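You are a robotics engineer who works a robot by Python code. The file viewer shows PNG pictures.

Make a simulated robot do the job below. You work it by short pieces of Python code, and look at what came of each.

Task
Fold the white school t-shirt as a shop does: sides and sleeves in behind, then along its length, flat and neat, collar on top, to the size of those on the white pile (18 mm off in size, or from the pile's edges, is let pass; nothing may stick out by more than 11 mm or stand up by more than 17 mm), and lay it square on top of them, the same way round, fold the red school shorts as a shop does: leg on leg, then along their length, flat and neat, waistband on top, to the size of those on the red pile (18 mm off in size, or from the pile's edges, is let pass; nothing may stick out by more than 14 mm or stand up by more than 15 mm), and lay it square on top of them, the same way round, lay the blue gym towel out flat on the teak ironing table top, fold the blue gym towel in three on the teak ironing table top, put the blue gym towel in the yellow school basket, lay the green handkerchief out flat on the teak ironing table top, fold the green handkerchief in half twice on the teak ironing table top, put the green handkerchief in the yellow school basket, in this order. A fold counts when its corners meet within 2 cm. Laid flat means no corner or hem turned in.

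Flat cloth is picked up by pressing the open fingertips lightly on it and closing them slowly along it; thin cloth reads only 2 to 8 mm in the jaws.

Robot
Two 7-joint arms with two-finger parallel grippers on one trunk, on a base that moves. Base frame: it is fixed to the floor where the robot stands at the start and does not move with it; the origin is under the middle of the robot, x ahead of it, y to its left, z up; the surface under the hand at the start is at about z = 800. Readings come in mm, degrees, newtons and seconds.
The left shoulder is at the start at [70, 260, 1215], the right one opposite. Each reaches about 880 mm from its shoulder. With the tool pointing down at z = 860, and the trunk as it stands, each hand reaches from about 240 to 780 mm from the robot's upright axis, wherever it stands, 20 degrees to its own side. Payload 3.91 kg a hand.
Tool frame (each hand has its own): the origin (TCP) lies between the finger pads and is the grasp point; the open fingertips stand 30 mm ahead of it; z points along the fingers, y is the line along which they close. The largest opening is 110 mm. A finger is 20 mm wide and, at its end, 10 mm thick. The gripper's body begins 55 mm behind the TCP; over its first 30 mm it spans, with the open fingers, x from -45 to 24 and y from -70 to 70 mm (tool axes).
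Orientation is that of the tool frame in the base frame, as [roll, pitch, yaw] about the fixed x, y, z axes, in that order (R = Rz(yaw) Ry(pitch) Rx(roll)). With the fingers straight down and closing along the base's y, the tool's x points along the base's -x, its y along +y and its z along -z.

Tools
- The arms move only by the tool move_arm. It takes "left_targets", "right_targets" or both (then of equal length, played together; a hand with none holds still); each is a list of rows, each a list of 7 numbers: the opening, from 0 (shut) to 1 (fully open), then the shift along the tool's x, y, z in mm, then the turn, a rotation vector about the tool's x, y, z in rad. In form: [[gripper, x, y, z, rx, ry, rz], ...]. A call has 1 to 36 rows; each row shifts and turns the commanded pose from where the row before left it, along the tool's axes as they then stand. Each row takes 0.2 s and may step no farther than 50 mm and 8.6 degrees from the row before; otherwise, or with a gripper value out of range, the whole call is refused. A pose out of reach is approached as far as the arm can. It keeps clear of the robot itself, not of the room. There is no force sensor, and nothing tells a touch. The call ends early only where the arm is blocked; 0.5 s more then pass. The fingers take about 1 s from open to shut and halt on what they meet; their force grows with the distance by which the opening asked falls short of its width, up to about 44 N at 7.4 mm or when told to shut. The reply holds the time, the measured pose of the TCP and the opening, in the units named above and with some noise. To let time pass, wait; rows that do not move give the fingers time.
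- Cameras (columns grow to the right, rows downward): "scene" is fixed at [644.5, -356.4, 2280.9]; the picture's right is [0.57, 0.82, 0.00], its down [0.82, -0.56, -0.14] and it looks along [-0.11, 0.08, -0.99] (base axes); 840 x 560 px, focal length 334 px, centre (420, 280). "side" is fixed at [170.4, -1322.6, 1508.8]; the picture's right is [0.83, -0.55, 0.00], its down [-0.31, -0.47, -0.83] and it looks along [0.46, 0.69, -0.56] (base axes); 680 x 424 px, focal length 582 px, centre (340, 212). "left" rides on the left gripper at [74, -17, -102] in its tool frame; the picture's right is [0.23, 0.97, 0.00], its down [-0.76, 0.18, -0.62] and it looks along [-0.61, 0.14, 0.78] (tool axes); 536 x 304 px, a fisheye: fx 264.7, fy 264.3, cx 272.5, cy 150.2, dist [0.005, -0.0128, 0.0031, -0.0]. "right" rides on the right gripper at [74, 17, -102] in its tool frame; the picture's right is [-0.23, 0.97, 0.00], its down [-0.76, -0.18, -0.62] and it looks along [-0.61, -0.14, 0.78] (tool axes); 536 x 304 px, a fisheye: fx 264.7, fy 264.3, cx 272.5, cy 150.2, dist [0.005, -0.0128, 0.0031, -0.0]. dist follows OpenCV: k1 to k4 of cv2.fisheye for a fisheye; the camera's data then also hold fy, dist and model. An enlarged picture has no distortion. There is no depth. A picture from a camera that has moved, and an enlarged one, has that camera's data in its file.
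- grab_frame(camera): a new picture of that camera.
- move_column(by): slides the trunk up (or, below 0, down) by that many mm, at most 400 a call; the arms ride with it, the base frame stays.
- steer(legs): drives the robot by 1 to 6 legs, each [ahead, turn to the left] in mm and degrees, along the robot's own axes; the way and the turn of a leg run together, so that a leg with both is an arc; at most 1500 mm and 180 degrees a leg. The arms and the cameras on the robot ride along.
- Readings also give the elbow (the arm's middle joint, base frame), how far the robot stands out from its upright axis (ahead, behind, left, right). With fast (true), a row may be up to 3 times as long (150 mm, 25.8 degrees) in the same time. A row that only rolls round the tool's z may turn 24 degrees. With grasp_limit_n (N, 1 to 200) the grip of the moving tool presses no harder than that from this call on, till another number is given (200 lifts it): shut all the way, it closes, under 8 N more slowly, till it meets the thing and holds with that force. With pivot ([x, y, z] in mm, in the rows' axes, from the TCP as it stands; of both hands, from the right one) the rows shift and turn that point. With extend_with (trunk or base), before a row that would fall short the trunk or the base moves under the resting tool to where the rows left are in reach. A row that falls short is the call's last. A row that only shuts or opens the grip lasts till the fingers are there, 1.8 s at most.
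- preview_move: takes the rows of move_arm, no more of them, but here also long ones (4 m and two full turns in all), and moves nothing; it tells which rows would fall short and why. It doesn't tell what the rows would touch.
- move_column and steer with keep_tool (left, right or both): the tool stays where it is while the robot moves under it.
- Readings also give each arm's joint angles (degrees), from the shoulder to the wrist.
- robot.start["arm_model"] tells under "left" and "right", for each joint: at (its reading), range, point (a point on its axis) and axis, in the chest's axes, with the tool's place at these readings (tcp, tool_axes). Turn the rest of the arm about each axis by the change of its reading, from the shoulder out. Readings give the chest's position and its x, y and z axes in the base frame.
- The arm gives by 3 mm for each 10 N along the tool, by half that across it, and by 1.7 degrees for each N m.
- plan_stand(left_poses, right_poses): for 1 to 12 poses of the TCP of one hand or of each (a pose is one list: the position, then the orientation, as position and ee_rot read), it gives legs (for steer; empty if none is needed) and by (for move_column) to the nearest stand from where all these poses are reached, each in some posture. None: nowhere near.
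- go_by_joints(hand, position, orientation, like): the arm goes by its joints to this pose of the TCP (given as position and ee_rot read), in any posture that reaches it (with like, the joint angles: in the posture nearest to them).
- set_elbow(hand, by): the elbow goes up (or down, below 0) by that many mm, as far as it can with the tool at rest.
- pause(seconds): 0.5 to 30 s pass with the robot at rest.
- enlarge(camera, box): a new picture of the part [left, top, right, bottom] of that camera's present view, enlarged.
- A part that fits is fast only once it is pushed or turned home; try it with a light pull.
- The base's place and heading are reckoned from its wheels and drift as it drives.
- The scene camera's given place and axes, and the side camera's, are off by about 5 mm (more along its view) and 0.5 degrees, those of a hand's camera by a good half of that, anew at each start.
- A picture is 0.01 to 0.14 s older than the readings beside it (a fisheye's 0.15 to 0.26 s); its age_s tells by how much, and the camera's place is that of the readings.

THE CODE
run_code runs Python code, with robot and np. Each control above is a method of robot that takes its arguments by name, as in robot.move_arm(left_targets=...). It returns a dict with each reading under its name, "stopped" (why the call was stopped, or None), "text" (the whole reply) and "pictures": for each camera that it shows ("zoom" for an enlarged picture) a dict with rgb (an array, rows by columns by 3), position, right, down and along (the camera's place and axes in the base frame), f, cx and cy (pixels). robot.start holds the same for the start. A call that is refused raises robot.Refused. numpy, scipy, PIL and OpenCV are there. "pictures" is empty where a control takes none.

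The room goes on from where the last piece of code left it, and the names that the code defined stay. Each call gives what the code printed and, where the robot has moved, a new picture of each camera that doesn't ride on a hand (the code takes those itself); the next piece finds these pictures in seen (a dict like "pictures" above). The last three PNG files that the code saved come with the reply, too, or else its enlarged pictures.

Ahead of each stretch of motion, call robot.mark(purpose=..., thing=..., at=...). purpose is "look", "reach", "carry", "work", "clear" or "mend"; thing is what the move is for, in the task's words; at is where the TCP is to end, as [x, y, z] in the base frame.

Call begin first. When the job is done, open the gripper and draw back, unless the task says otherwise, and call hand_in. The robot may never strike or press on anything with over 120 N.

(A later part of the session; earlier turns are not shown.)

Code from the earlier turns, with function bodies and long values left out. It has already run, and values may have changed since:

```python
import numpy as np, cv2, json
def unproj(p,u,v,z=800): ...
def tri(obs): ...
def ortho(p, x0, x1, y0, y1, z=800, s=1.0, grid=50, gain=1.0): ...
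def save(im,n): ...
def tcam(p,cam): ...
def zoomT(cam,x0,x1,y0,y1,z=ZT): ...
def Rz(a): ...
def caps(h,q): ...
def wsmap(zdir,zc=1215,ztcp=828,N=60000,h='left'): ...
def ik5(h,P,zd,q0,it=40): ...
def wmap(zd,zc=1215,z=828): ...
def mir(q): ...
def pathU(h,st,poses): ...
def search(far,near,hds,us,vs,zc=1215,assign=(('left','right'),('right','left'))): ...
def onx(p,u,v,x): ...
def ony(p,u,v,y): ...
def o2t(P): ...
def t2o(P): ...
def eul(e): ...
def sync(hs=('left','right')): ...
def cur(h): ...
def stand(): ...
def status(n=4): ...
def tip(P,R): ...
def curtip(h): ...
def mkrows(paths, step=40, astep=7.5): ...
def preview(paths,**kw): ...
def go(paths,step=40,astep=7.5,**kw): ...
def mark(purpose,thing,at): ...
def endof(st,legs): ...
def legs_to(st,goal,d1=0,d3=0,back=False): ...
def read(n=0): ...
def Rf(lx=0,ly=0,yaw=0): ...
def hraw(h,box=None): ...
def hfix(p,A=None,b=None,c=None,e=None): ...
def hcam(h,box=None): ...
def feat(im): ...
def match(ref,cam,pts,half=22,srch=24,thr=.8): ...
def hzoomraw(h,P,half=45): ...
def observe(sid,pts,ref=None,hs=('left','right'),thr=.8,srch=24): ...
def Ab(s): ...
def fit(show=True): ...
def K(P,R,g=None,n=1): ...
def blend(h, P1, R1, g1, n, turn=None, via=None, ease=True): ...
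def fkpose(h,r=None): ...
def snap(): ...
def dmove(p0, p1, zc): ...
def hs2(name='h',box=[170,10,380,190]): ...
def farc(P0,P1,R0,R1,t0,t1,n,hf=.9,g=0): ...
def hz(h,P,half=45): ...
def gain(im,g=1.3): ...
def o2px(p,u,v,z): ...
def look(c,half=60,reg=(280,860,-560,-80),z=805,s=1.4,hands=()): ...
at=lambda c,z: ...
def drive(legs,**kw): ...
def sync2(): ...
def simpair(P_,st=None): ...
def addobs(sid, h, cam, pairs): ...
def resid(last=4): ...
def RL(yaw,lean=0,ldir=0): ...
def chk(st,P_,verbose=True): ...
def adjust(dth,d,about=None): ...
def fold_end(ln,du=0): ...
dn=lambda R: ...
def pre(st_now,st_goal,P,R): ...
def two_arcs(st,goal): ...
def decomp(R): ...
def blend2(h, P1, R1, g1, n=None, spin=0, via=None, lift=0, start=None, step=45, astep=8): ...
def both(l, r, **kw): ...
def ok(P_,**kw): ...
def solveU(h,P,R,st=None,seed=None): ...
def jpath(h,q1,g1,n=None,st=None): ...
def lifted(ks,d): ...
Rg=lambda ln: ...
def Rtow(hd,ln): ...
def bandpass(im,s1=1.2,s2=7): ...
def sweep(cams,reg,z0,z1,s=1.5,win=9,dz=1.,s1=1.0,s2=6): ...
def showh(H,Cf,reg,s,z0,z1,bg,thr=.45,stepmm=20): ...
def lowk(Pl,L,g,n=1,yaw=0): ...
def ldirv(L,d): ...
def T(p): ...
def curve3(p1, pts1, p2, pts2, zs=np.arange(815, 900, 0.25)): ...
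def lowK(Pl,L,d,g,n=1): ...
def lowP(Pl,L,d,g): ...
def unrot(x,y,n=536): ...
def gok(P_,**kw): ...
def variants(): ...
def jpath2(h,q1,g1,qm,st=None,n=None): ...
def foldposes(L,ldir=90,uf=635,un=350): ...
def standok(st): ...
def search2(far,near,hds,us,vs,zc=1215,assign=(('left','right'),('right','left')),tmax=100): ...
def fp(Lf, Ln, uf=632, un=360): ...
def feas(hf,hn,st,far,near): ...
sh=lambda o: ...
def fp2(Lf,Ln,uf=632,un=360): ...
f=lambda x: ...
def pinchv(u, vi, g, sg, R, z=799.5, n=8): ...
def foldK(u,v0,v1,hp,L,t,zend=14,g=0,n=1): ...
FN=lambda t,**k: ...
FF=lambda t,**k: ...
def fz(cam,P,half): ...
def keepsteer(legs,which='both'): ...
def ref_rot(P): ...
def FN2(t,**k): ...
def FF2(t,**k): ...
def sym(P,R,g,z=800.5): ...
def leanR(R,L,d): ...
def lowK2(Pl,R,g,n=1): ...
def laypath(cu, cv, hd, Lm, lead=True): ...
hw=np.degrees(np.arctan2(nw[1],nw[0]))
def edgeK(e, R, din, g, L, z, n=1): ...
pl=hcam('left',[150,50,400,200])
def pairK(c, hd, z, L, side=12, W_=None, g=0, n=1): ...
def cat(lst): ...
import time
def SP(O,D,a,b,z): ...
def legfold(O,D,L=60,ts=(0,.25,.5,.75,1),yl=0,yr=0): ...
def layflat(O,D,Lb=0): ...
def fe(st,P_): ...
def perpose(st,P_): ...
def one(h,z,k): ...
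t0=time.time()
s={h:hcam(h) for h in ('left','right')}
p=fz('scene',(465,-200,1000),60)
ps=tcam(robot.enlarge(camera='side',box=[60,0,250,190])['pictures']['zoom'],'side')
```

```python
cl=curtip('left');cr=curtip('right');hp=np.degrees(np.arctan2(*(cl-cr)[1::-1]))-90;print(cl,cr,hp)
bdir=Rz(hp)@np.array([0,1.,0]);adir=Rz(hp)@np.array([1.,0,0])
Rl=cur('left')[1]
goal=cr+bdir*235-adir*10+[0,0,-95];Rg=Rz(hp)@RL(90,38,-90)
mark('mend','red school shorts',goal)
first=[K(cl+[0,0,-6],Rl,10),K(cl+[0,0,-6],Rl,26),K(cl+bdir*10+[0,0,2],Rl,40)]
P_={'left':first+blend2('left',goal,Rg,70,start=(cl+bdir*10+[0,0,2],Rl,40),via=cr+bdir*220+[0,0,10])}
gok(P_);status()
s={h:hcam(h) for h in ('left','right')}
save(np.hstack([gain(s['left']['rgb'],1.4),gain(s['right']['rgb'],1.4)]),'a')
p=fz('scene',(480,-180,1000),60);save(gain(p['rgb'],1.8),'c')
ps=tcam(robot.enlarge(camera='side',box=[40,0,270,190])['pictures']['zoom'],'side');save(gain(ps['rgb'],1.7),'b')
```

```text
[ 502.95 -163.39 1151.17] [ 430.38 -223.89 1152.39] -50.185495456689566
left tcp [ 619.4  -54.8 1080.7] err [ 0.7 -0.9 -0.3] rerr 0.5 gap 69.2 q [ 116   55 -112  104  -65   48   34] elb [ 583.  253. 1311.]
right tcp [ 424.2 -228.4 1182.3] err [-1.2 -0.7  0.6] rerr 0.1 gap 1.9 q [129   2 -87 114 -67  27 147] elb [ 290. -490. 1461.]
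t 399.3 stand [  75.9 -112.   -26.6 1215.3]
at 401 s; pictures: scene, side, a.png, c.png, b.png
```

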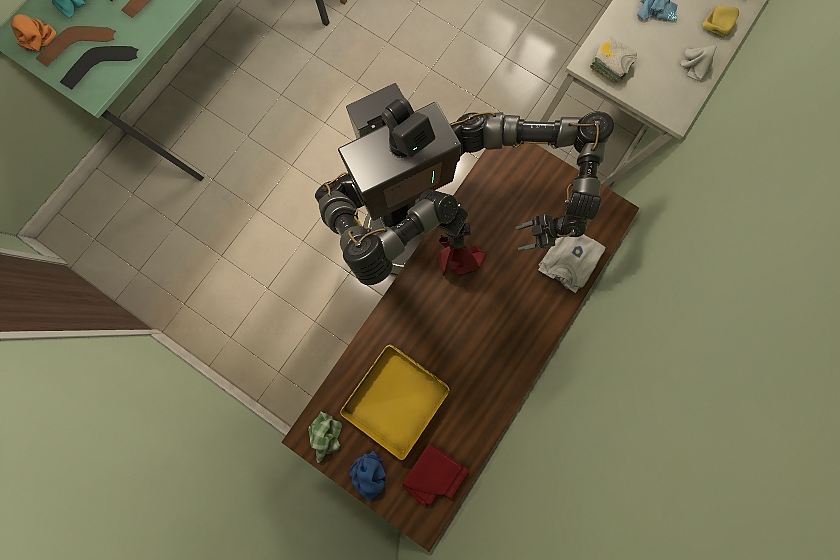

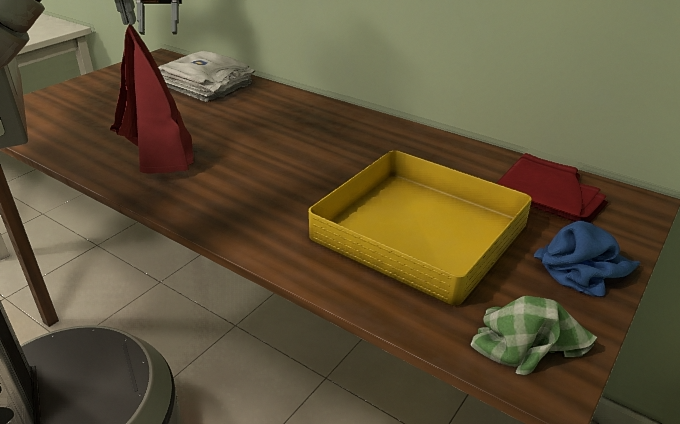

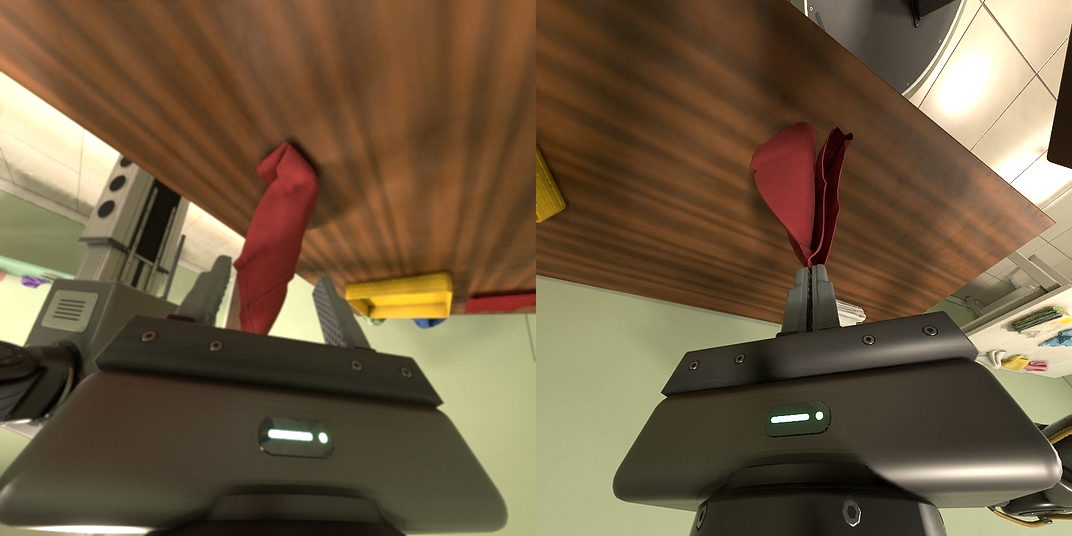

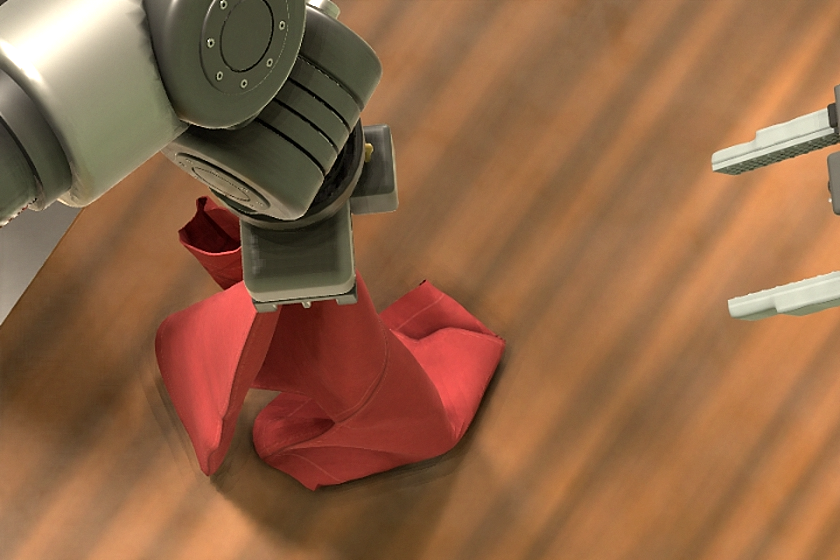

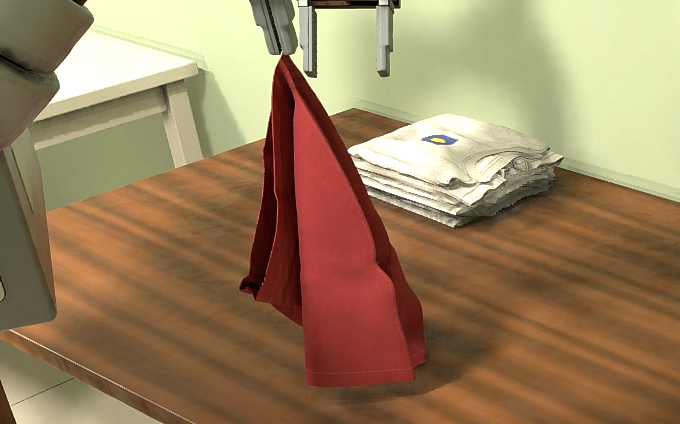

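```python
X,e=tri([(ps,240,289),(p,180,233),(s['right'],852-536,137)]);print(X.round(1),np.round(e,1))
pr=hz('right',X,30);z1=fz('side',X,28);z2=fz('scene',X,22)
save(gain(pr['rgb'],2),'a');save(gain(z1['rgb'],2.4),'b');save(gain(z2['rgb'],2.2),'c')
```

```text
[ 346.7 -200.5  925.7] [ 3.8 14.5 14. ]
Traceback (most recent call last):
  File "code216", line 3, in <module>
    save(gain(pr['rgb'],2),'a');save(gain(z1['rgb'],2.4),'b');save(gain(z2['rgb'],2.2),'c')
              ~~^^^^^^^
TypeError: 'NoneType' object is not subscriptable
at 404 s; pictures: 1068_zoom.png, 1069_zoom.png
```

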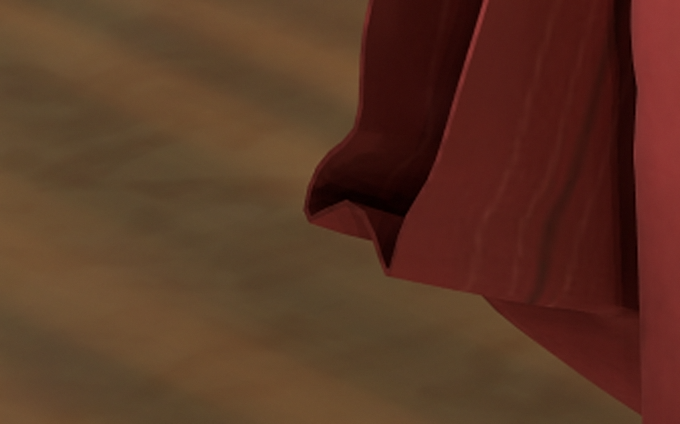

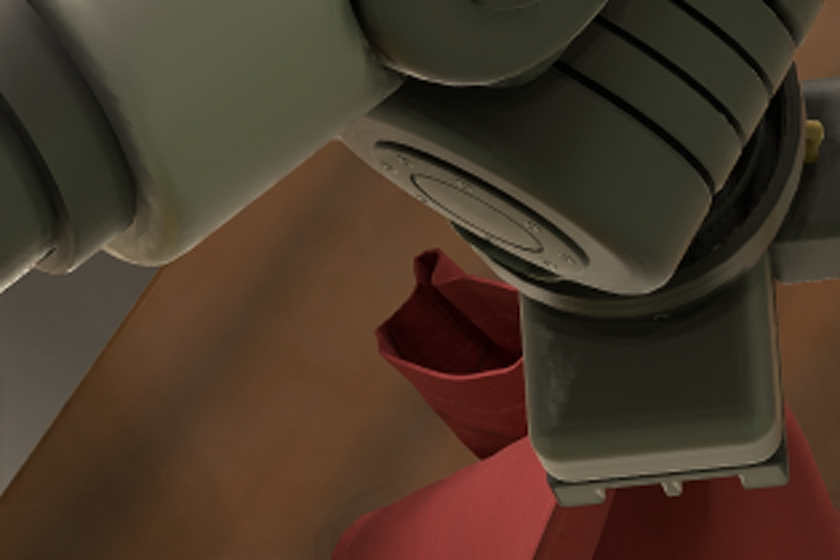

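```python
def lay2(O,D,sl,sr,Ll,Lr,hw_=116):
    out={'left':[],'right':[]}
    for i,(a,z) in enumerate(((-330,1120),(-200,1085),(-90,980),(-20,812))):
        t=i/3;f=lambda q:q[0]+(q[1]-q[0])*t
        out['left'].append(K(SP(O,D,a,hw_,z),Rz(D)@leanR(RL(90,f(sl),-90),-f(Ll),0),0))
        out['right'].append(K(SP(O,D,a,-hw_,z),Rz(D)@leanR(RL(-90,f(sr),90),-f(Lr),0),0))
    return out
t0=time.time()
for D,cx,cy in((-70,480,60),(-70,470,20),(-60,470,40),(-60,480,70),(-60,450,20),(-50,470,40)):
    O=np.array([cx,cy])+Rz(D)[:2,:2]@[165,0]
    for sl,sr,Ll,Lr in(((0,-20),(0,0),(0,0),(30,45)),((0,-10),(-15,0),(10,10),(35,50)),((0,-25),(0,0),(10,15),(20,50))):
        P_=lay2(O,D,sl,sr,Ll,Lr);print(D,cx,cy,sl,sr,Ll,Lr,perpose((0,0,0,1215),P_))
print(time.time()-t0)
```

```text
-70 480 60 (0, -20) (0, 0) (0, 0) (30, 45) {'left': '3332', 'right': '3333'}
-70 480 60 (0, -10) (-15, 0) (10, 10) (35, 50) {'left': '3330', 'right': '3333'}
-70 480 60 (0, -25) (0, 0) (10, 15) (20, 50) {'left': '3322', 'right': '3333'}
-70 470 20 (0, -20) (0, 0) (0, 0) (30, 45) {'left': '3332', 'right': '3333'}
-70 470 20 (0, -10) (-15, 0) (10, 10) (35, 50) {'left': '3300', 'right': '3333'}
-70 470 20 (0, -25) (0, 0) (10, 15) (20, 50) {'left': '3300', 'right': '3333'}
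-60 470 40 (0, -20) (0, 0) (0, 0) (30, 45) {'left': '3332', 'right': '3333'}
-60 470 40 (0, -10) (-15, 0) (10, 10) (35, 50) {'left': '3330', 'right': '3333'}
-60 470 40 (0, -25) (0, 0) (10, 15) (20, 50) {'left': '3322', 'right': '3333'}
-60 480 70 (0, -20) (0, 0) (0, 0) (30, 45) {'left': '3333', 'right': '3333'}
-60 480 70 (0, -10) (-15, 0) (10, 10) (35, 50) {'left': '3330', 'right': '3333'}
-60 480 70 (0, -25) (0, 0) (10, 15) (20, 50) {'left': '3332', 'right': '3333'}
-60 450 20 (0, -20) (0, 0) (0, 0) (30, 45) {'left': '3332', 'right': '3333'}
-60 450 20 (0, -10) (-15, 0) (10, 10) (35, 50) {'left': '3330', 'right': '3333'}
-60 450 20 (0, -25) (0, 0) (10, 15) (20, 50) {'left': '3330', 'right': '3333'}
-50 470 40 (0, -20) (0, 0) (0, 0) (30, 45) {'left': '3331', 'right': '3333'}
-50 470 40 (0, -10) (-15, 0) (10, 10) (35, 50) {'left': '3330', 'right': '3333'}
-50 470 40 (0, -25) (0, 0) (10, 15) (20, 50) {'left': '3331', 'right': '3333'}
3.5960848331451416
at 404 s; pictures: none, as the robot has not moved
```

```python
X2,e=tri([(z1,388,272),(z2,378,335)]);print(X2.round(1),np.round(e,1))
X3,e=tri([(z1,308,210),(z2,432,255)]);print(X3.round(1),np.round(e,1))
X4,e=tri([(z1,625,315),(z2,478,455)]);print(X4.round(1),np.round(e,1))
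st=stand()
for P in((340,-210),(370,-190),(400,-170)):
    for hd in(-10,-30,-50):
        print(P,hd,[len(pathU('left',st,[K((*P,803),Rz(hd)@RL(90,sl,-90))[:2]])) for sl in(0,12,25)],end=' | ')
    print()
```

```text
[ 343.  -216.5  921.2] [1. 1.]
[ 343.8 -192.5  926.5] [0.3 0.3]
[ 382.2 -224.1  898.6] [0.7 0.7]
(340, -210) -10 [3, 3, 3] | (340, -210) -30 [3, 3, 3] | (340, -210) -50 [3, 3, 3] | 
(370, -190) -10 [3, 3, 3] | (370, -190) -30 [3, 3, 3] | (370, -190) -50 [3, 3, 3] | 
(400, -170) -10 [3, 3, 3] | (400, -170) -30 [3, 3, 3] | (400, -170) -50 [3, 3, 3] |
at 404 s; pictures: none, as the robot has not moved
```

```python
def RR(hd,sl): return Rz(hd)@RL(-90,sl,90)
def RLf(hd,sl): return Rz(hd)@RL(90,sl,-90)
pr_=[((442,-222,1122),-45,12),((455,-222,1088),-39,12),((462,-226,1055),-33,13),((458,-245,1028),-28,15),((448,-278,1005),-23,17),((436,-315,980),-19,19),((424,-352,952),-16,21),((412,-388,922),-13,23),((402,-418,895),-11,25),((396,-438,880),-10,25)]
R_=[K(P,RR(hd,sl),0) for P,hd,sl in pr_]
L_=blend2('left',(395,-165,930),RLf(-12,14),40,n=10,via=(560,-60,1040))
P_={'left':L_,'right':R_};print(min(simpair(P_)))
mark('mend','red school shorts',(395,-170,960))
gok(P_);status()
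pl=hcam('left',[110,0,430,230]);save(gain(pl['rgb'],1.4),'a')
p=zoomT('scene',280,720,-560,-80);save(ortho(p,280,720,-560,-80,805,1.8,50,1.5),'c')
ps=fz('side',(430,-260,830),75);save(gain(ps['rgb'],1.6),'b')
```

```text
167
Traceback (most recent call last):
  File "code219", line 8, in <module>
    gok(P_);status()
    ~~~^^^^
  File "code119", line 3, in gok
    if not o: raise RuntimeError('preview: '+t[:400])
              ^^^^^^^^^^^^^^^^^^^^^^^^^^^^^^^^^^^^^^^
RuntimeError: preview: left hand would fall short: row 13, 14, 15 (row 13: joint 3, 4 at its end (1 is at the shoulder); short by 19.0 mm and 2.0 degrees; the last pose is in reach with the trunk moved by 50.0 mm; with extend_with the robot looks for a place from which the rows are in reach)
at 404 s; pictures: scene, side
```

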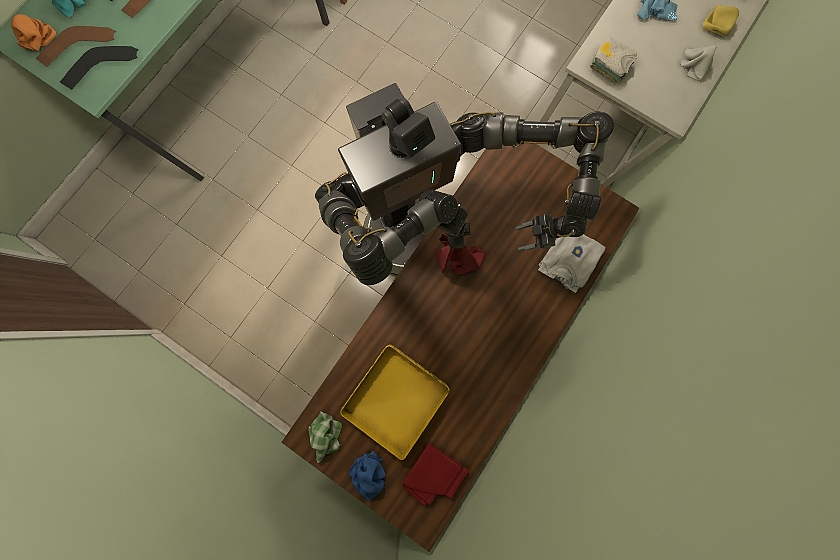

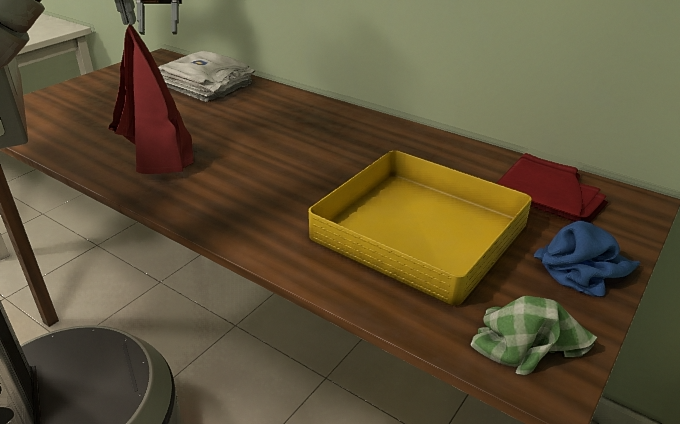

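```python
pr_=[((452,-218,1124),-45,12),((474,-214,1092),-39,12),((490,-213,1057),-33,13),((490,-232,1028),-28,15),((480,-265,1005),-24,17),((467,-302,980),-21,19),((454,-339,952),-19,21),((441,-375,922),-17,23),((430,-405,895),-16,25),((423,-425,880),-15,25)]
R_=[K(P,RR(hd,sl),0) for P,hd,sl in pr_]
for goal in((430,-150,910),(445,-135,915),(460,-120,920)):
    L_=blend2('left',goal,RLf(-20,14),40,n=10,via=(590,-50,1030))
    P_={'left':L_,'right':R_};o,t=ok(P_);print(goal,o,min(simpair(P_)),t[:100])
    if o: break
mark('mend','red school shorts',np.array(goal)+[0,0,30])
gok(P_);status()
pl=hcam('left',[110,0,430,230]);save(gain(pl['rgb'],1.4),'a')
p=zoomT('scene',280,720,-560,-80);save(ortho(p,280,720,-560,-80,805,1.8,50,1.5),'c')
ps=fz('side',(450,-260,830),75);save(gain(ps['rgb'],1.6),'b')
```

```text
(430, -150, 910) True 153 every row is in reach
left tcp [ 433.4 -143.2  938.1] err [ 0.9 -0.  -1. ] rerr 0.4 gap 40.5 q [ 102   25 -113  144  -59  -14  120] elb [ 626.   53. 1280.]
right tcp [ 419.8 -440.1  906. ] err [ 0.  -2.8 -1.2] rerr 0.2 gap 1.6 q [  97   35 -116  114  -44    7   66] elb [ 228. -695. 1239.]
t 408.0 stand [  76.8 -110.9  -26.6 1215.1]
at 408 s; pictures: scene, side, a.png, c.png, b.png
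```

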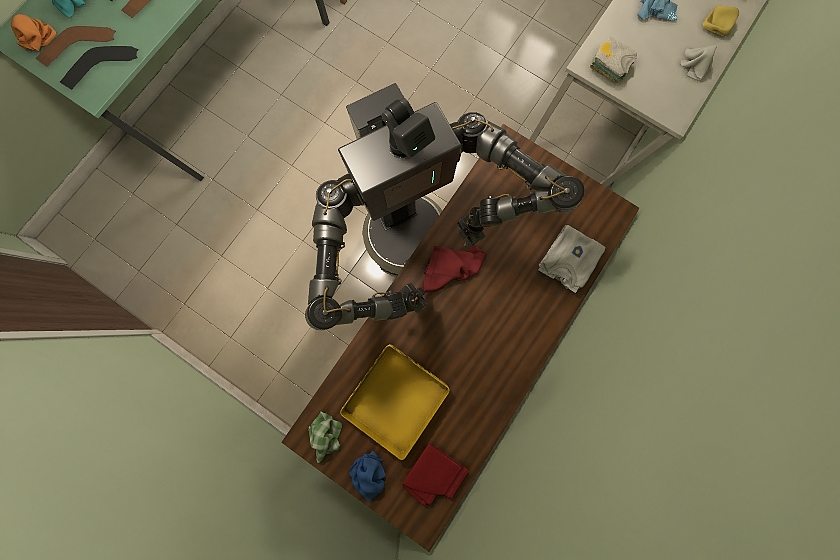

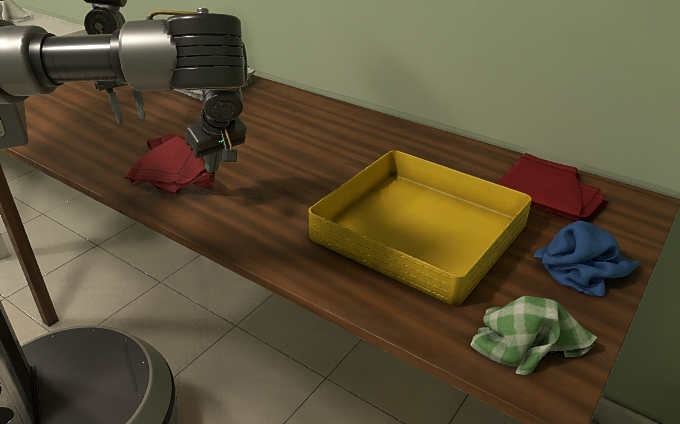

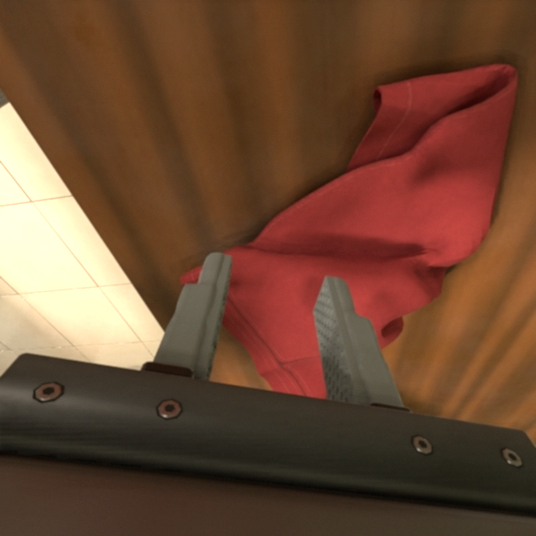

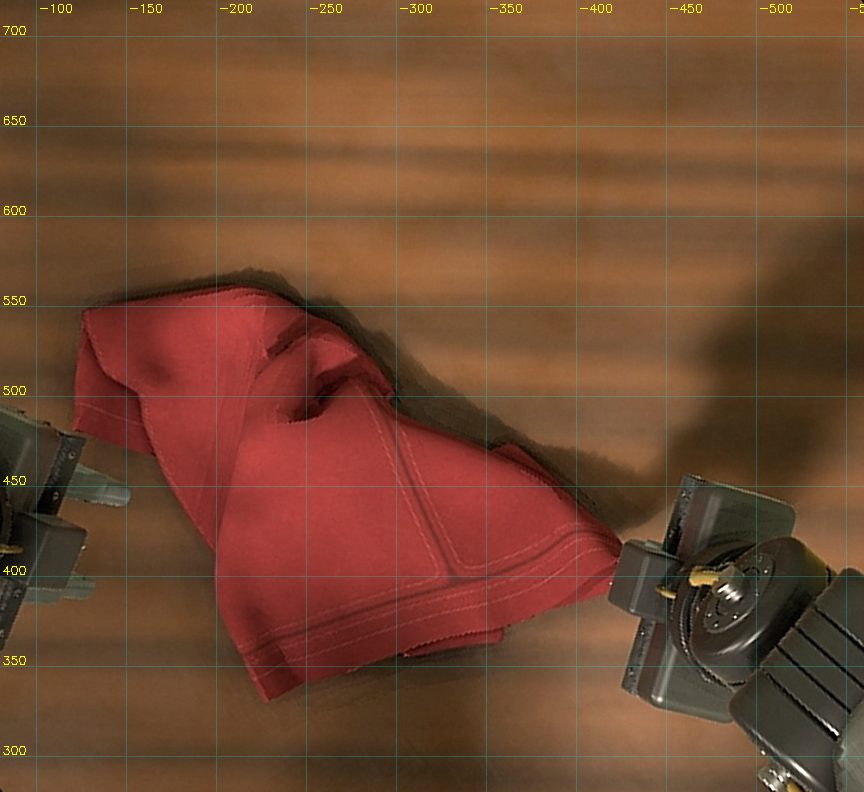

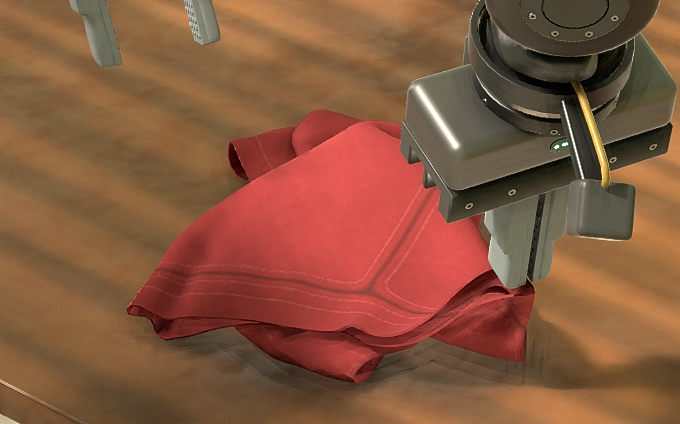

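```python
z1=fz('side',(345,-235,812),26);z2=fz('scene',(345,-235,812),18)
pl=hcam('left',[180,80,300,170])
save(gain(pl['rgb'],1.8),'a');save(gain(z1['rgb'],2.0),'b');save(gain(z2['rgb'],1.8),'c')
```

```text
at 408 s; pictures: a.png, b.png, c.png
```

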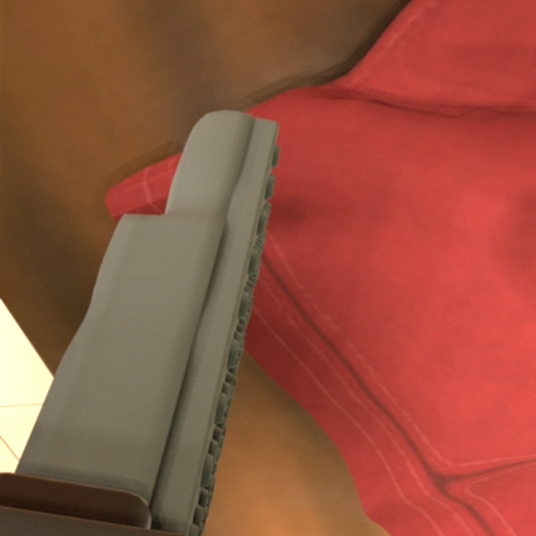

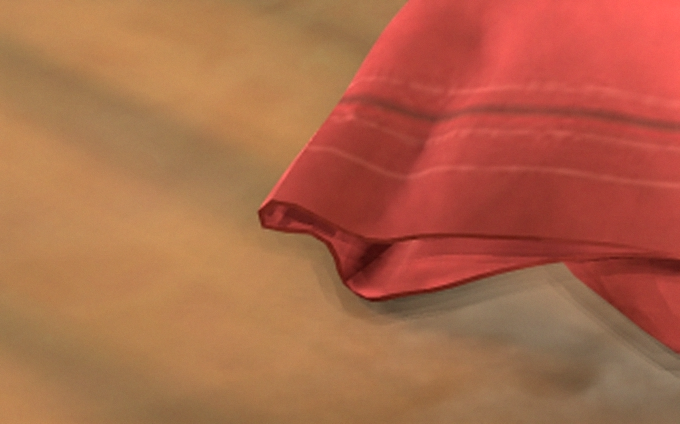

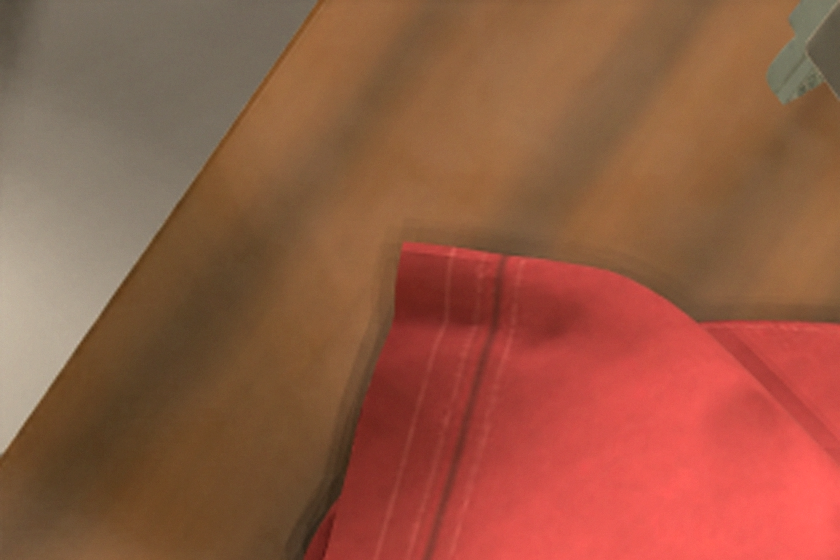

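```python
Xs,e=tri([(z1,260,215),(z2,402,243)]);print(Xs.round(1),np.round(e,1))
print('hand ray at that height',unproj(pl,106,200,Xs[2]))
Xh=np.array(unproj(pl,106,200,Xs[2]))[:2]
def edgeK(e,R,din,g,L,z,n=1,hw_=None):
    a=hw if hw_ is None else hw_;nn=np.array([np.cos(np.radians(a)),np.sin(np.radians(a))])
    return lowK2((*(np.array(e)+nn*(din-g*np.cos(np.radians(L)))),z+10*np.sin(np.radians(L))),leanR(R,L,a),g,n)
for hw in(24,15,5):
    te=Rz(hw)[:2,1];e_=Xh-13*te;R_=RLf(hw,8)
    k0=edgeK(e_,R_,24,40,3,850);Pk=k0[0]+k0[1][:,2]*30
    P_={'left':blend2('left',Pk,k0[1],40)+[edgeK(e_,R_,24,40,3,820),edgeK(e_,R_,24,40,3,801.5)]}
    print(hw,ok(P_)[1][:250])
```

```text
[ 331.  -230.8  817.9] [0.2 0.2]
hand ray at that height [ 338.58 -221.17  817.87]
24 left hand would fall short: row 6, 7 (row 6: joint 7 at its end (1 is at the shoulder); short by 19.0 mm and 6.0 degrees; another posture of the arm reaches the last pose; with extend_with the robot looks for a place from which the rows are in reach)
15 left hand would fall short: row 6 (row 6: joint 7 at its end (1 is at the shoulder); short by 16.0 mm and 6.0 degrees; the last pose is in reach with the trunk moved by 50.0 mm; with extend_with the robot looks for a place from which the rows are in 
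5 every row is in reach
at 408 s; pictures: scene, side
```

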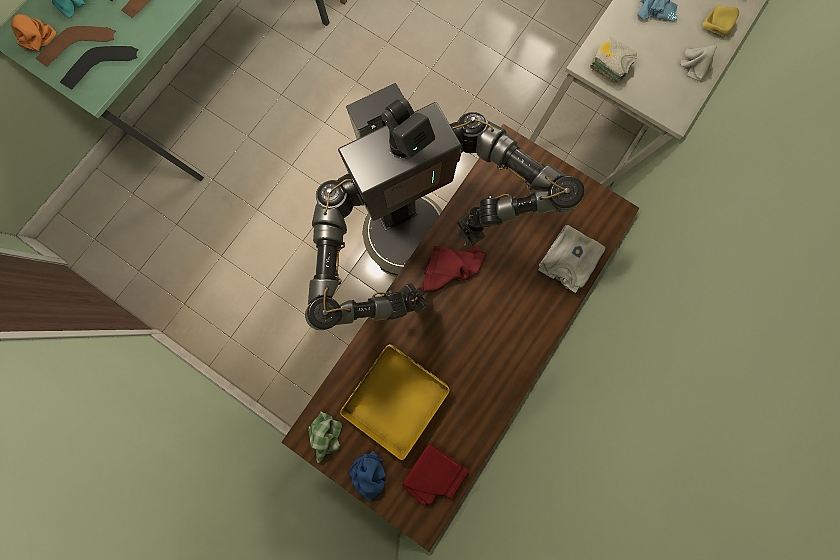

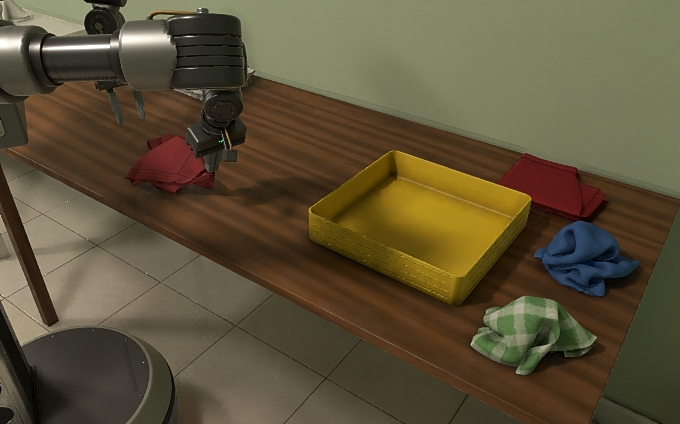

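```python
hw=6;te=Rz(hw)[:2,1];e_=Xh-5*te;R_=RLf(hw,8)
k0=edgeK(e_,R_,24,40,3,848);Pk=k0[0]+k0[1][:,2]*30
mark('reach','red school shorts',(*e_,832))
gok({'left':blend2('left',Pk,k0[1],40)});status()
pl=hcam('left',[170,60,380,190]);save(gain(pl['rgb'],1.6),'a')
save(ortho(pl,300,420,-290,-180,812,5,10,1.6),'c')
```

```text
Traceback (most recent call last):
  File "code223", line 4, in <module>
    gok({'left':blend2('left',Pk,k0[1],40)});status()
    ~~~^^^^^^^^^^^^^^^^^^^^^^^^^^^^^^^^^^^^^
  File "code119", line 3, in gok
    if not o: raise RuntimeError('preview: '+t[:400])
              ^^^^^^^^^^^^^^^^^^^^^^^^^^^^^^^^^^^^^^^
RuntimeError: preview: left hand would fall short: row 4 (row 4: the arm would meet the robot's body; short by 3.0 mm and 1.0 degrees; the last pose is in reach with the trunk moved by 50.0 mm; with extend_with the robot looks for a place from which the rows are in reach)
at 408 s; pictures: scene, side
```

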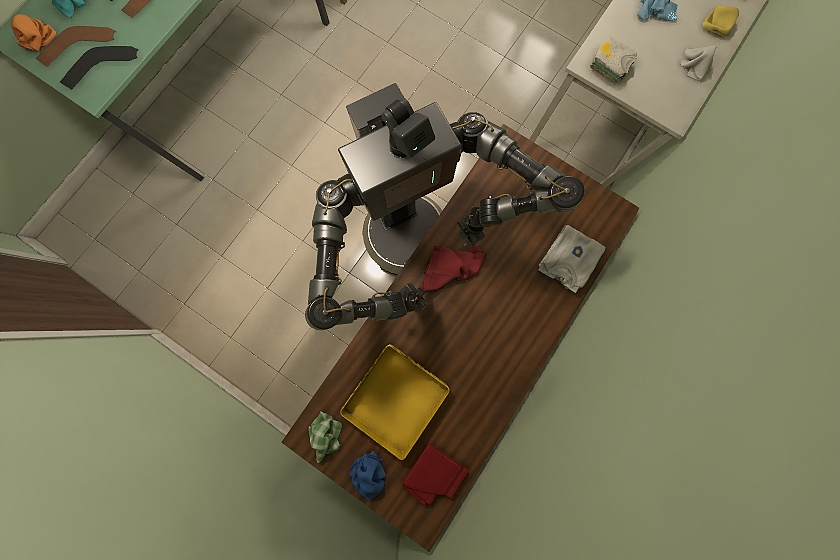

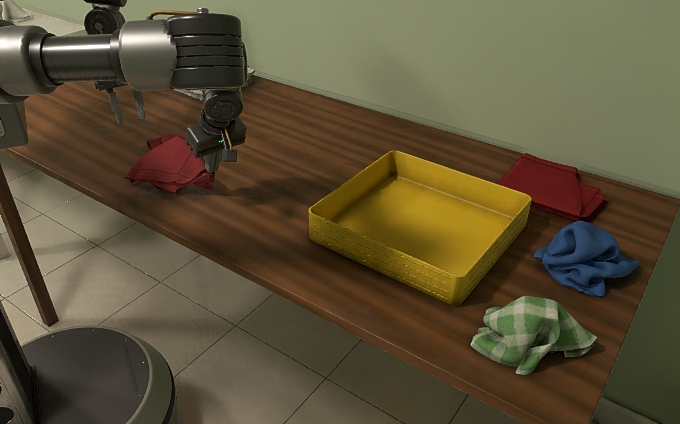

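```python
mark('reach','red school shorts',(*e_,832))
keepsteer([[-80,0]],'both');sync2();print(stand(),curtip('left'),curtip('right'))
for hw in(24,18,12,6):
    te=Rz(hw)[:2,1];e_=Xh-(5+(hw-6)*.35)*te;R_=RLf(hw,8)
    k0=edgeK(e_,R_,24,40,3,848);Pk=k0[0]+k0[1][:,2]*30
    a_=blend2('left',Pk,k0[1],40)
    o,t=ok({'left':a_+[edgeK(e_,R_,24,40,3,801.5),edgeK(e_,R_,24,5,8,801.5),edgeK(e_,R_,24,5,8,850)]});print(hw,o,t[:120])
    if o: break
gok({'left':a_});status()
pl=hcam('left',[170,60,380,190]);save(gain(pl['rgb'],1.6),'a')
save(ortho(pl,300,420,-290,-180,812,5,10,1.6),'c')
```

```text
(np.float64(3.703908015262108), np.float64(-75.3254771581104), np.float64(-26.641915455560593), np.float64(1216.0)) [ 429.51 -150.44  909.32] [ 421.74 -427.41  879.27]
24 True every row is in reach
left tcp [ 343.  -225.4  878.7] err [-0.7  1.2 -0.5] rerr 0.1 gap 40.5 q [  95   -3 -114  120  -68  -16  172] elb [ 497.  -85. 1240.]
right tcp [ 418.  -439.7  905.9] err [-0.5 -0.  -0.5] rerr 0.1 gap 1.6 q [  96   29 -116   95  -46   18   58] elb [ 186. -635. 1240.]
t 412.4 stand [   2.7  -76.4  -26.6 1219.9]
at 412 s; pictures: scene, side, a.png, c.png
```

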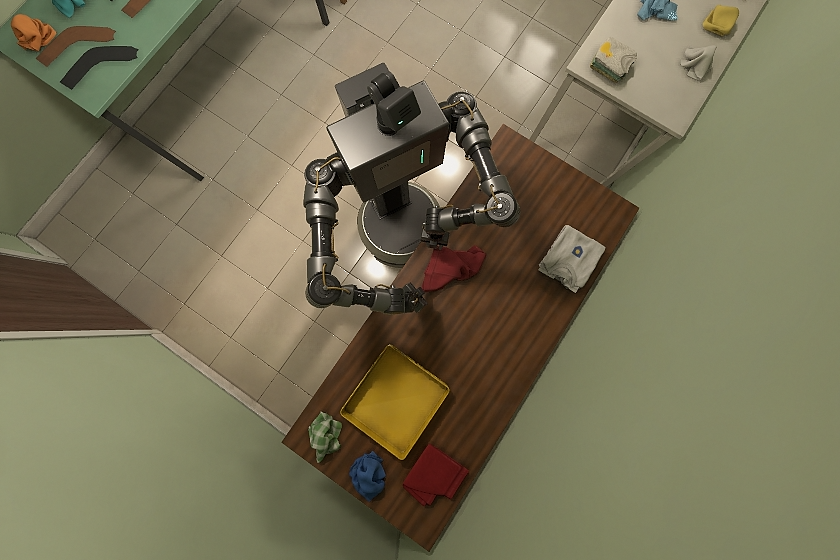

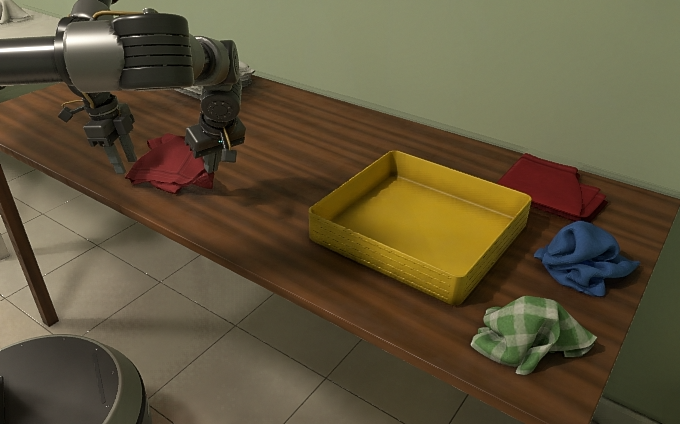

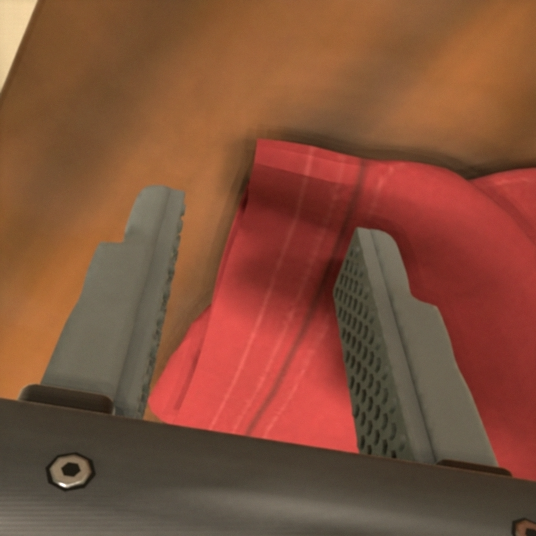

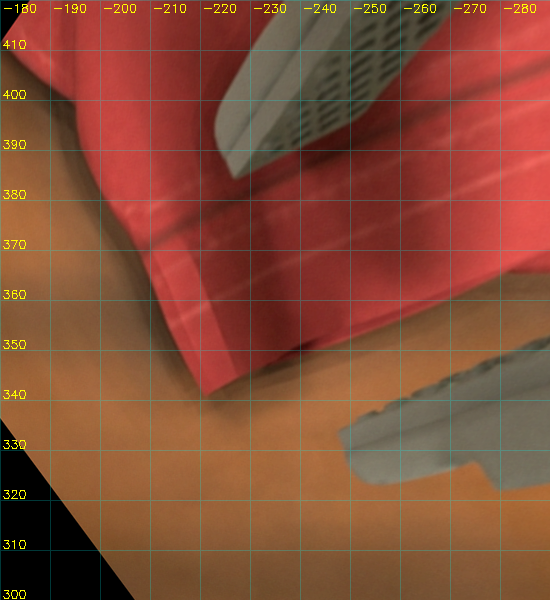

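```python
hw=21;te=Rz(hw)[:2,1];e_=np.array([341,-220.])-10*te;R_=RLf(hw,8)
gok({'left':[edgeK(e_,R_,25,38,3,826),edgeK(e_,R_,25,38,3,810),edgeK(e_,R_,25,38,3,801),edgeK(e_,R_,25,18,5,801,4),edgeK(e_,R_,25,5,8,801,4),edgeK(e_,R_,23,0,8,802.5,2)]});status()
pl=hcam('left',[170,60,380,190]);save(gain(pl['rgb'],1.6),'a')
z1=fz('side',(360,-235,812),30);save(gain(z1['rgb'],1.8),'b')
```

```text
left tcp [ 359.8 -218.9  834.3] err [-0.9 -0.2  1. ] rerr 0.3 gap 2.6 q [  90   -5 -119  116  -69  -22  166] elb [ 492.  -96. 1204.]
right tcp [ 417.4 -439.5  905.8] err [-1.1  0.2 -0.6] rerr 0.1 gap 1.6 q [  96   29 -116   95  -46   18   58] elb [ 186. -635. 1240.]
t 415.3 stand [   2.4  -76.3  -26.6 1219.9]
at 415 s; pictures: scene, side, a.png, b.png
```

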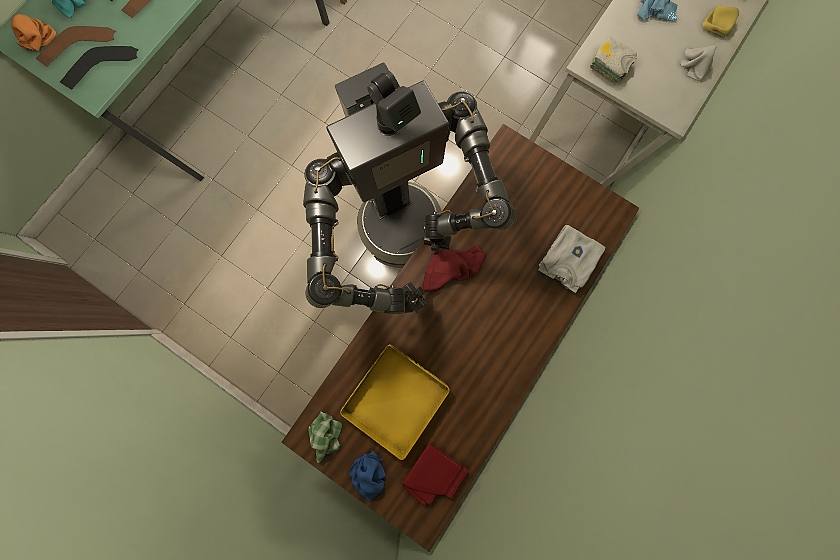

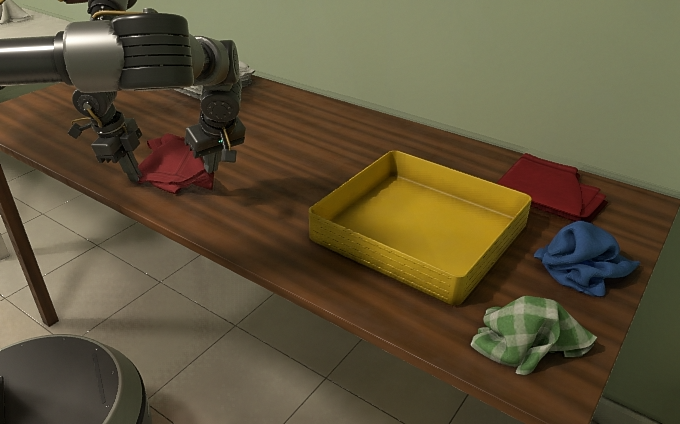

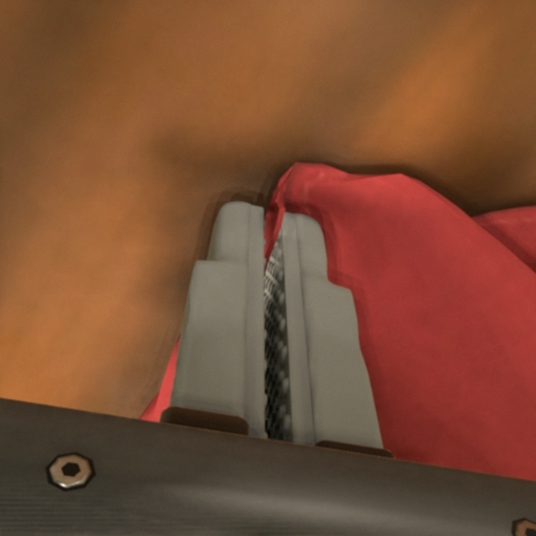

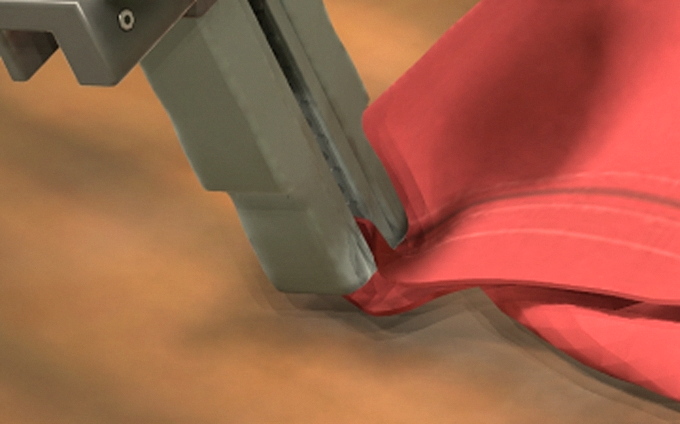

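```python
st=stand();D0=st[2]-70
Cc=np.array(st[:2])+Rz(st[2])[:2,:2]@[480,60];O0=Cc+Rz(D0)[:2,:2]@[165,0]
cl=curtip('left');cr=curtip('right');c0=(cl+cr)/2;h0=np.degrees(np.arctan2(*(cl-cr)[1::-1]))-90
c1=SP(O0,D0,-335,0,1150);print(c0,h0,c1,D0)
ll,yl=decomp(cur('left')[1]);lr,yr=decomp(cur('right')[1])
Rl1=Rz(D0)@leanR(RL(90,5,-90),0,0);Rr1=Rz(D0)@leanR(RL(-90,0,90),-28,0)
n=22
Lb=blend2('left',cl,Rl1,0,n=n);Rb=blend2('right',cr,Rr1,0,n=n)
P_={'left':[],'right':[]}
for i in range(n):
    t=(i+1)/n;sz=np.sin(min(1,t*1.35)*np.pi/2)**1.3;s_=t*t*(3-2*t)
    c=c0+(c1-c0)*s_+np.array([70,0,0])*np.sin(np.pi*t);hd=h0+(D0-h0)*(.5*s_+.5*t)
    zl=cl[2]+(1150-cl[2])*sz;zr=cr[2]+(1150-cr[2])*sz
    Wd=226+4*t;wh=np.sqrt(Wd**2-(zl-zr)**2)/2;b_=Rz(hd)[:,1]
    P_['left'].append(K((*(c+b_*wh)[:2],zl),Lb[i][1],0));P_['right'].append(K((*(c-b_*wh)[:2],zr),Rb[i][1],0))
print(ok(P_)[1][:300],min(simpair(P_)))
mark('mend','red school shorts',c1+[0,0,30])
gok(P_);status()
s={h:hcam(h,[110,0,430,230]) for h in ('left','right')}
save(np.hstack([gain(s['left']['rgb'],1.4),gain(s['right']['rgb'],1.4)]),'a')
ps=fz('side',c1-[0,0,170],110);save(gain(ps['rgb'],1.7),'b')
```

```text
[ 393.9  -324.25  841.58] 15.102525672014522 [ 478.03  -69.01 1150.  ] -96.64191545556059
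right hand would fall short: row 20, 21, 22 (row 20: joint 5, 7 at its end (1 is at the shoulder); short by 18.0 mm and 4.0 degrees; the last pose is in reach with the trunk moved by -100.0 mm; with extend_with the robot looks for a place from which the rows are in reach) 74
Traceback (most recent call last):
  File "code226", line 18, in <module>
    gok(P_);status()
    ~~~^^^^
  File "code119", line 3, in gok
    if not o: raise RuntimeError('preview: '+t[:400])
              ^^^^^^^^^^^^^^^^^^^^^^^^^^^^^^^^^^^^^^^
RuntimeError: preview: right hand would fall short: row 20, 21, 22 (row 20: joint 5, 7 at its end (1 is at the shoulder); short by 18.0 mm and 4.0 degrees; the last pose is in reach with the trunk moved by -100.0 mm; with extend_with the robot looks for a place from which the rows are in reach)
at 415 s; pictures: scene, side
```

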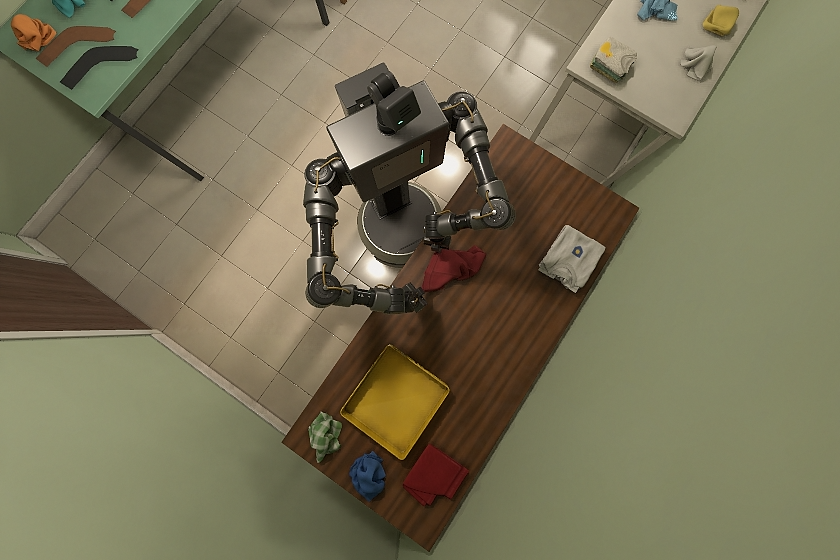

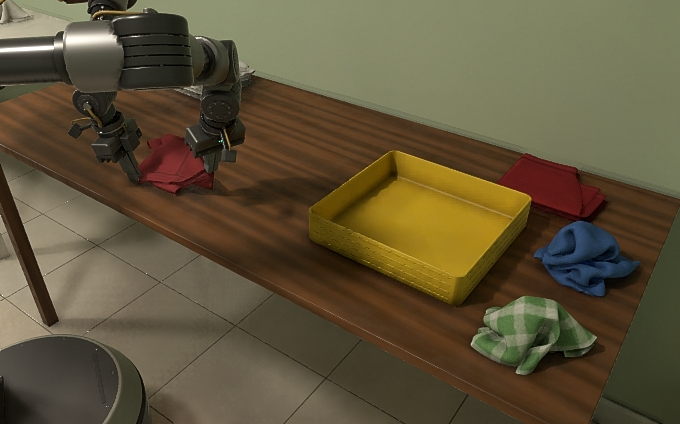

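```python
def liftpath(D0,O0,lag,Lr0,n=22,a0=-335):
    c1=SP(O0,D0,a0,0,1150)
    Rl1=Rz(D0)@leanR(RL(90,5,-90),0,0);Rr1=Rz(D0)@leanR(RL(-90+lag,0,90),-Lr0,0)
    Lb=blend2('left',cl,Rl1,0,n=n);Rb=blend2('right',cr,Rr1,0,n=n);P_={'left':[],'right':[]}
    for i in range(n):
        t=(i+1)/n;sz=np.sin(min(1,t*1.35)*np.pi/2)**1.3;s_=t*t*(3-2*t)
        c=c0+(c1-c0)*s_+np.array([70,0,0])*np.sin(np.pi*t);hd=h0+(D0-h0)*(.5*s_+.5*t)
        zl=cl[2]+(1150-cl[2])*sz;zr=cr[2]+(1150-cr[2])*sz
        Wd=226+4*t;wh=np.sqrt(Wd**2-(zl-zr)**2)/2;b_=Rz(hd)[:,1]
        P_['left'].append(K((*(c+b_*wh)[:2],zl),Lb[i][1],0));P_['right'].append(K((*(c-b_*wh)[:2],zr),Rb[i][1],0))
    return P_
LAY=[(-335,1128),(-305,1108),(-268,1092),(-228,1074),(-188,1050),(-150,1020),(-116,986),(-86,950),(-60,912),(-40,874),(-26,842),(-17,822),(-12,812)]
def laypath2(D0,O0,lag,Lr0,Lr1=45,sl1=-20,Ll1=0,pts=LAY,hw_=115):
    out={'left':[],'right':[]}
    for i,(a,z) in enumerate(pts):
        t=np.clip((a+335)/323,0,1)
        out['left'].append(K(SP(O0,D0,a,hw_,z),Rz(D0)@leanR(RL(90,5+(sl1-5)*t,-90),-Ll1*t,0),0))
        out['right'].append(K(SP(O0,D0,a,-hw_,z),Rz(D0)@leanR(RL(-90+lag*(1-t)**1.5,0,90),-(Lr0+(Lr1-Lr0)*t),0),0))
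    return out
for Dr,cx,cy,lag,Lr0 in((-70,480,60,25,28),(-70,480,60,35,25),(-65,480,60,25,25),(-60,480,70,25,25),(-60,480,70,35,20)):
    D0=st[2]+Dr;Cc=np.array(st[:2])+Rz(st[2])[:2,:2]@[cx,cy];O0=Cc+Rz(D0)[:2,:2]@[165,0]
    A_=liftpath(D0,O0,lag,Lr0);B_=laypath2(D0,O0,lag,Lr0)
    print(Dr,cx,cy,lag,Lr0,ok(A_)[1][:110],'|',ok({h:A_[h]+B_[h] for h in A_})[1][:200])
```

```text
-70 480 60 25 28 every row is in reach | every row is in reach
-70 480 60 35 25 every row is in reach | every row is in reach
-65 480 60 25 25 every row is in reach | every row is in reach
-60 480 70 25 25 every row is in reach | every row is in reach
-60 480 70 35 20 every row is in reach | every row is in reach
at 415 s; pictures: scene, side
```

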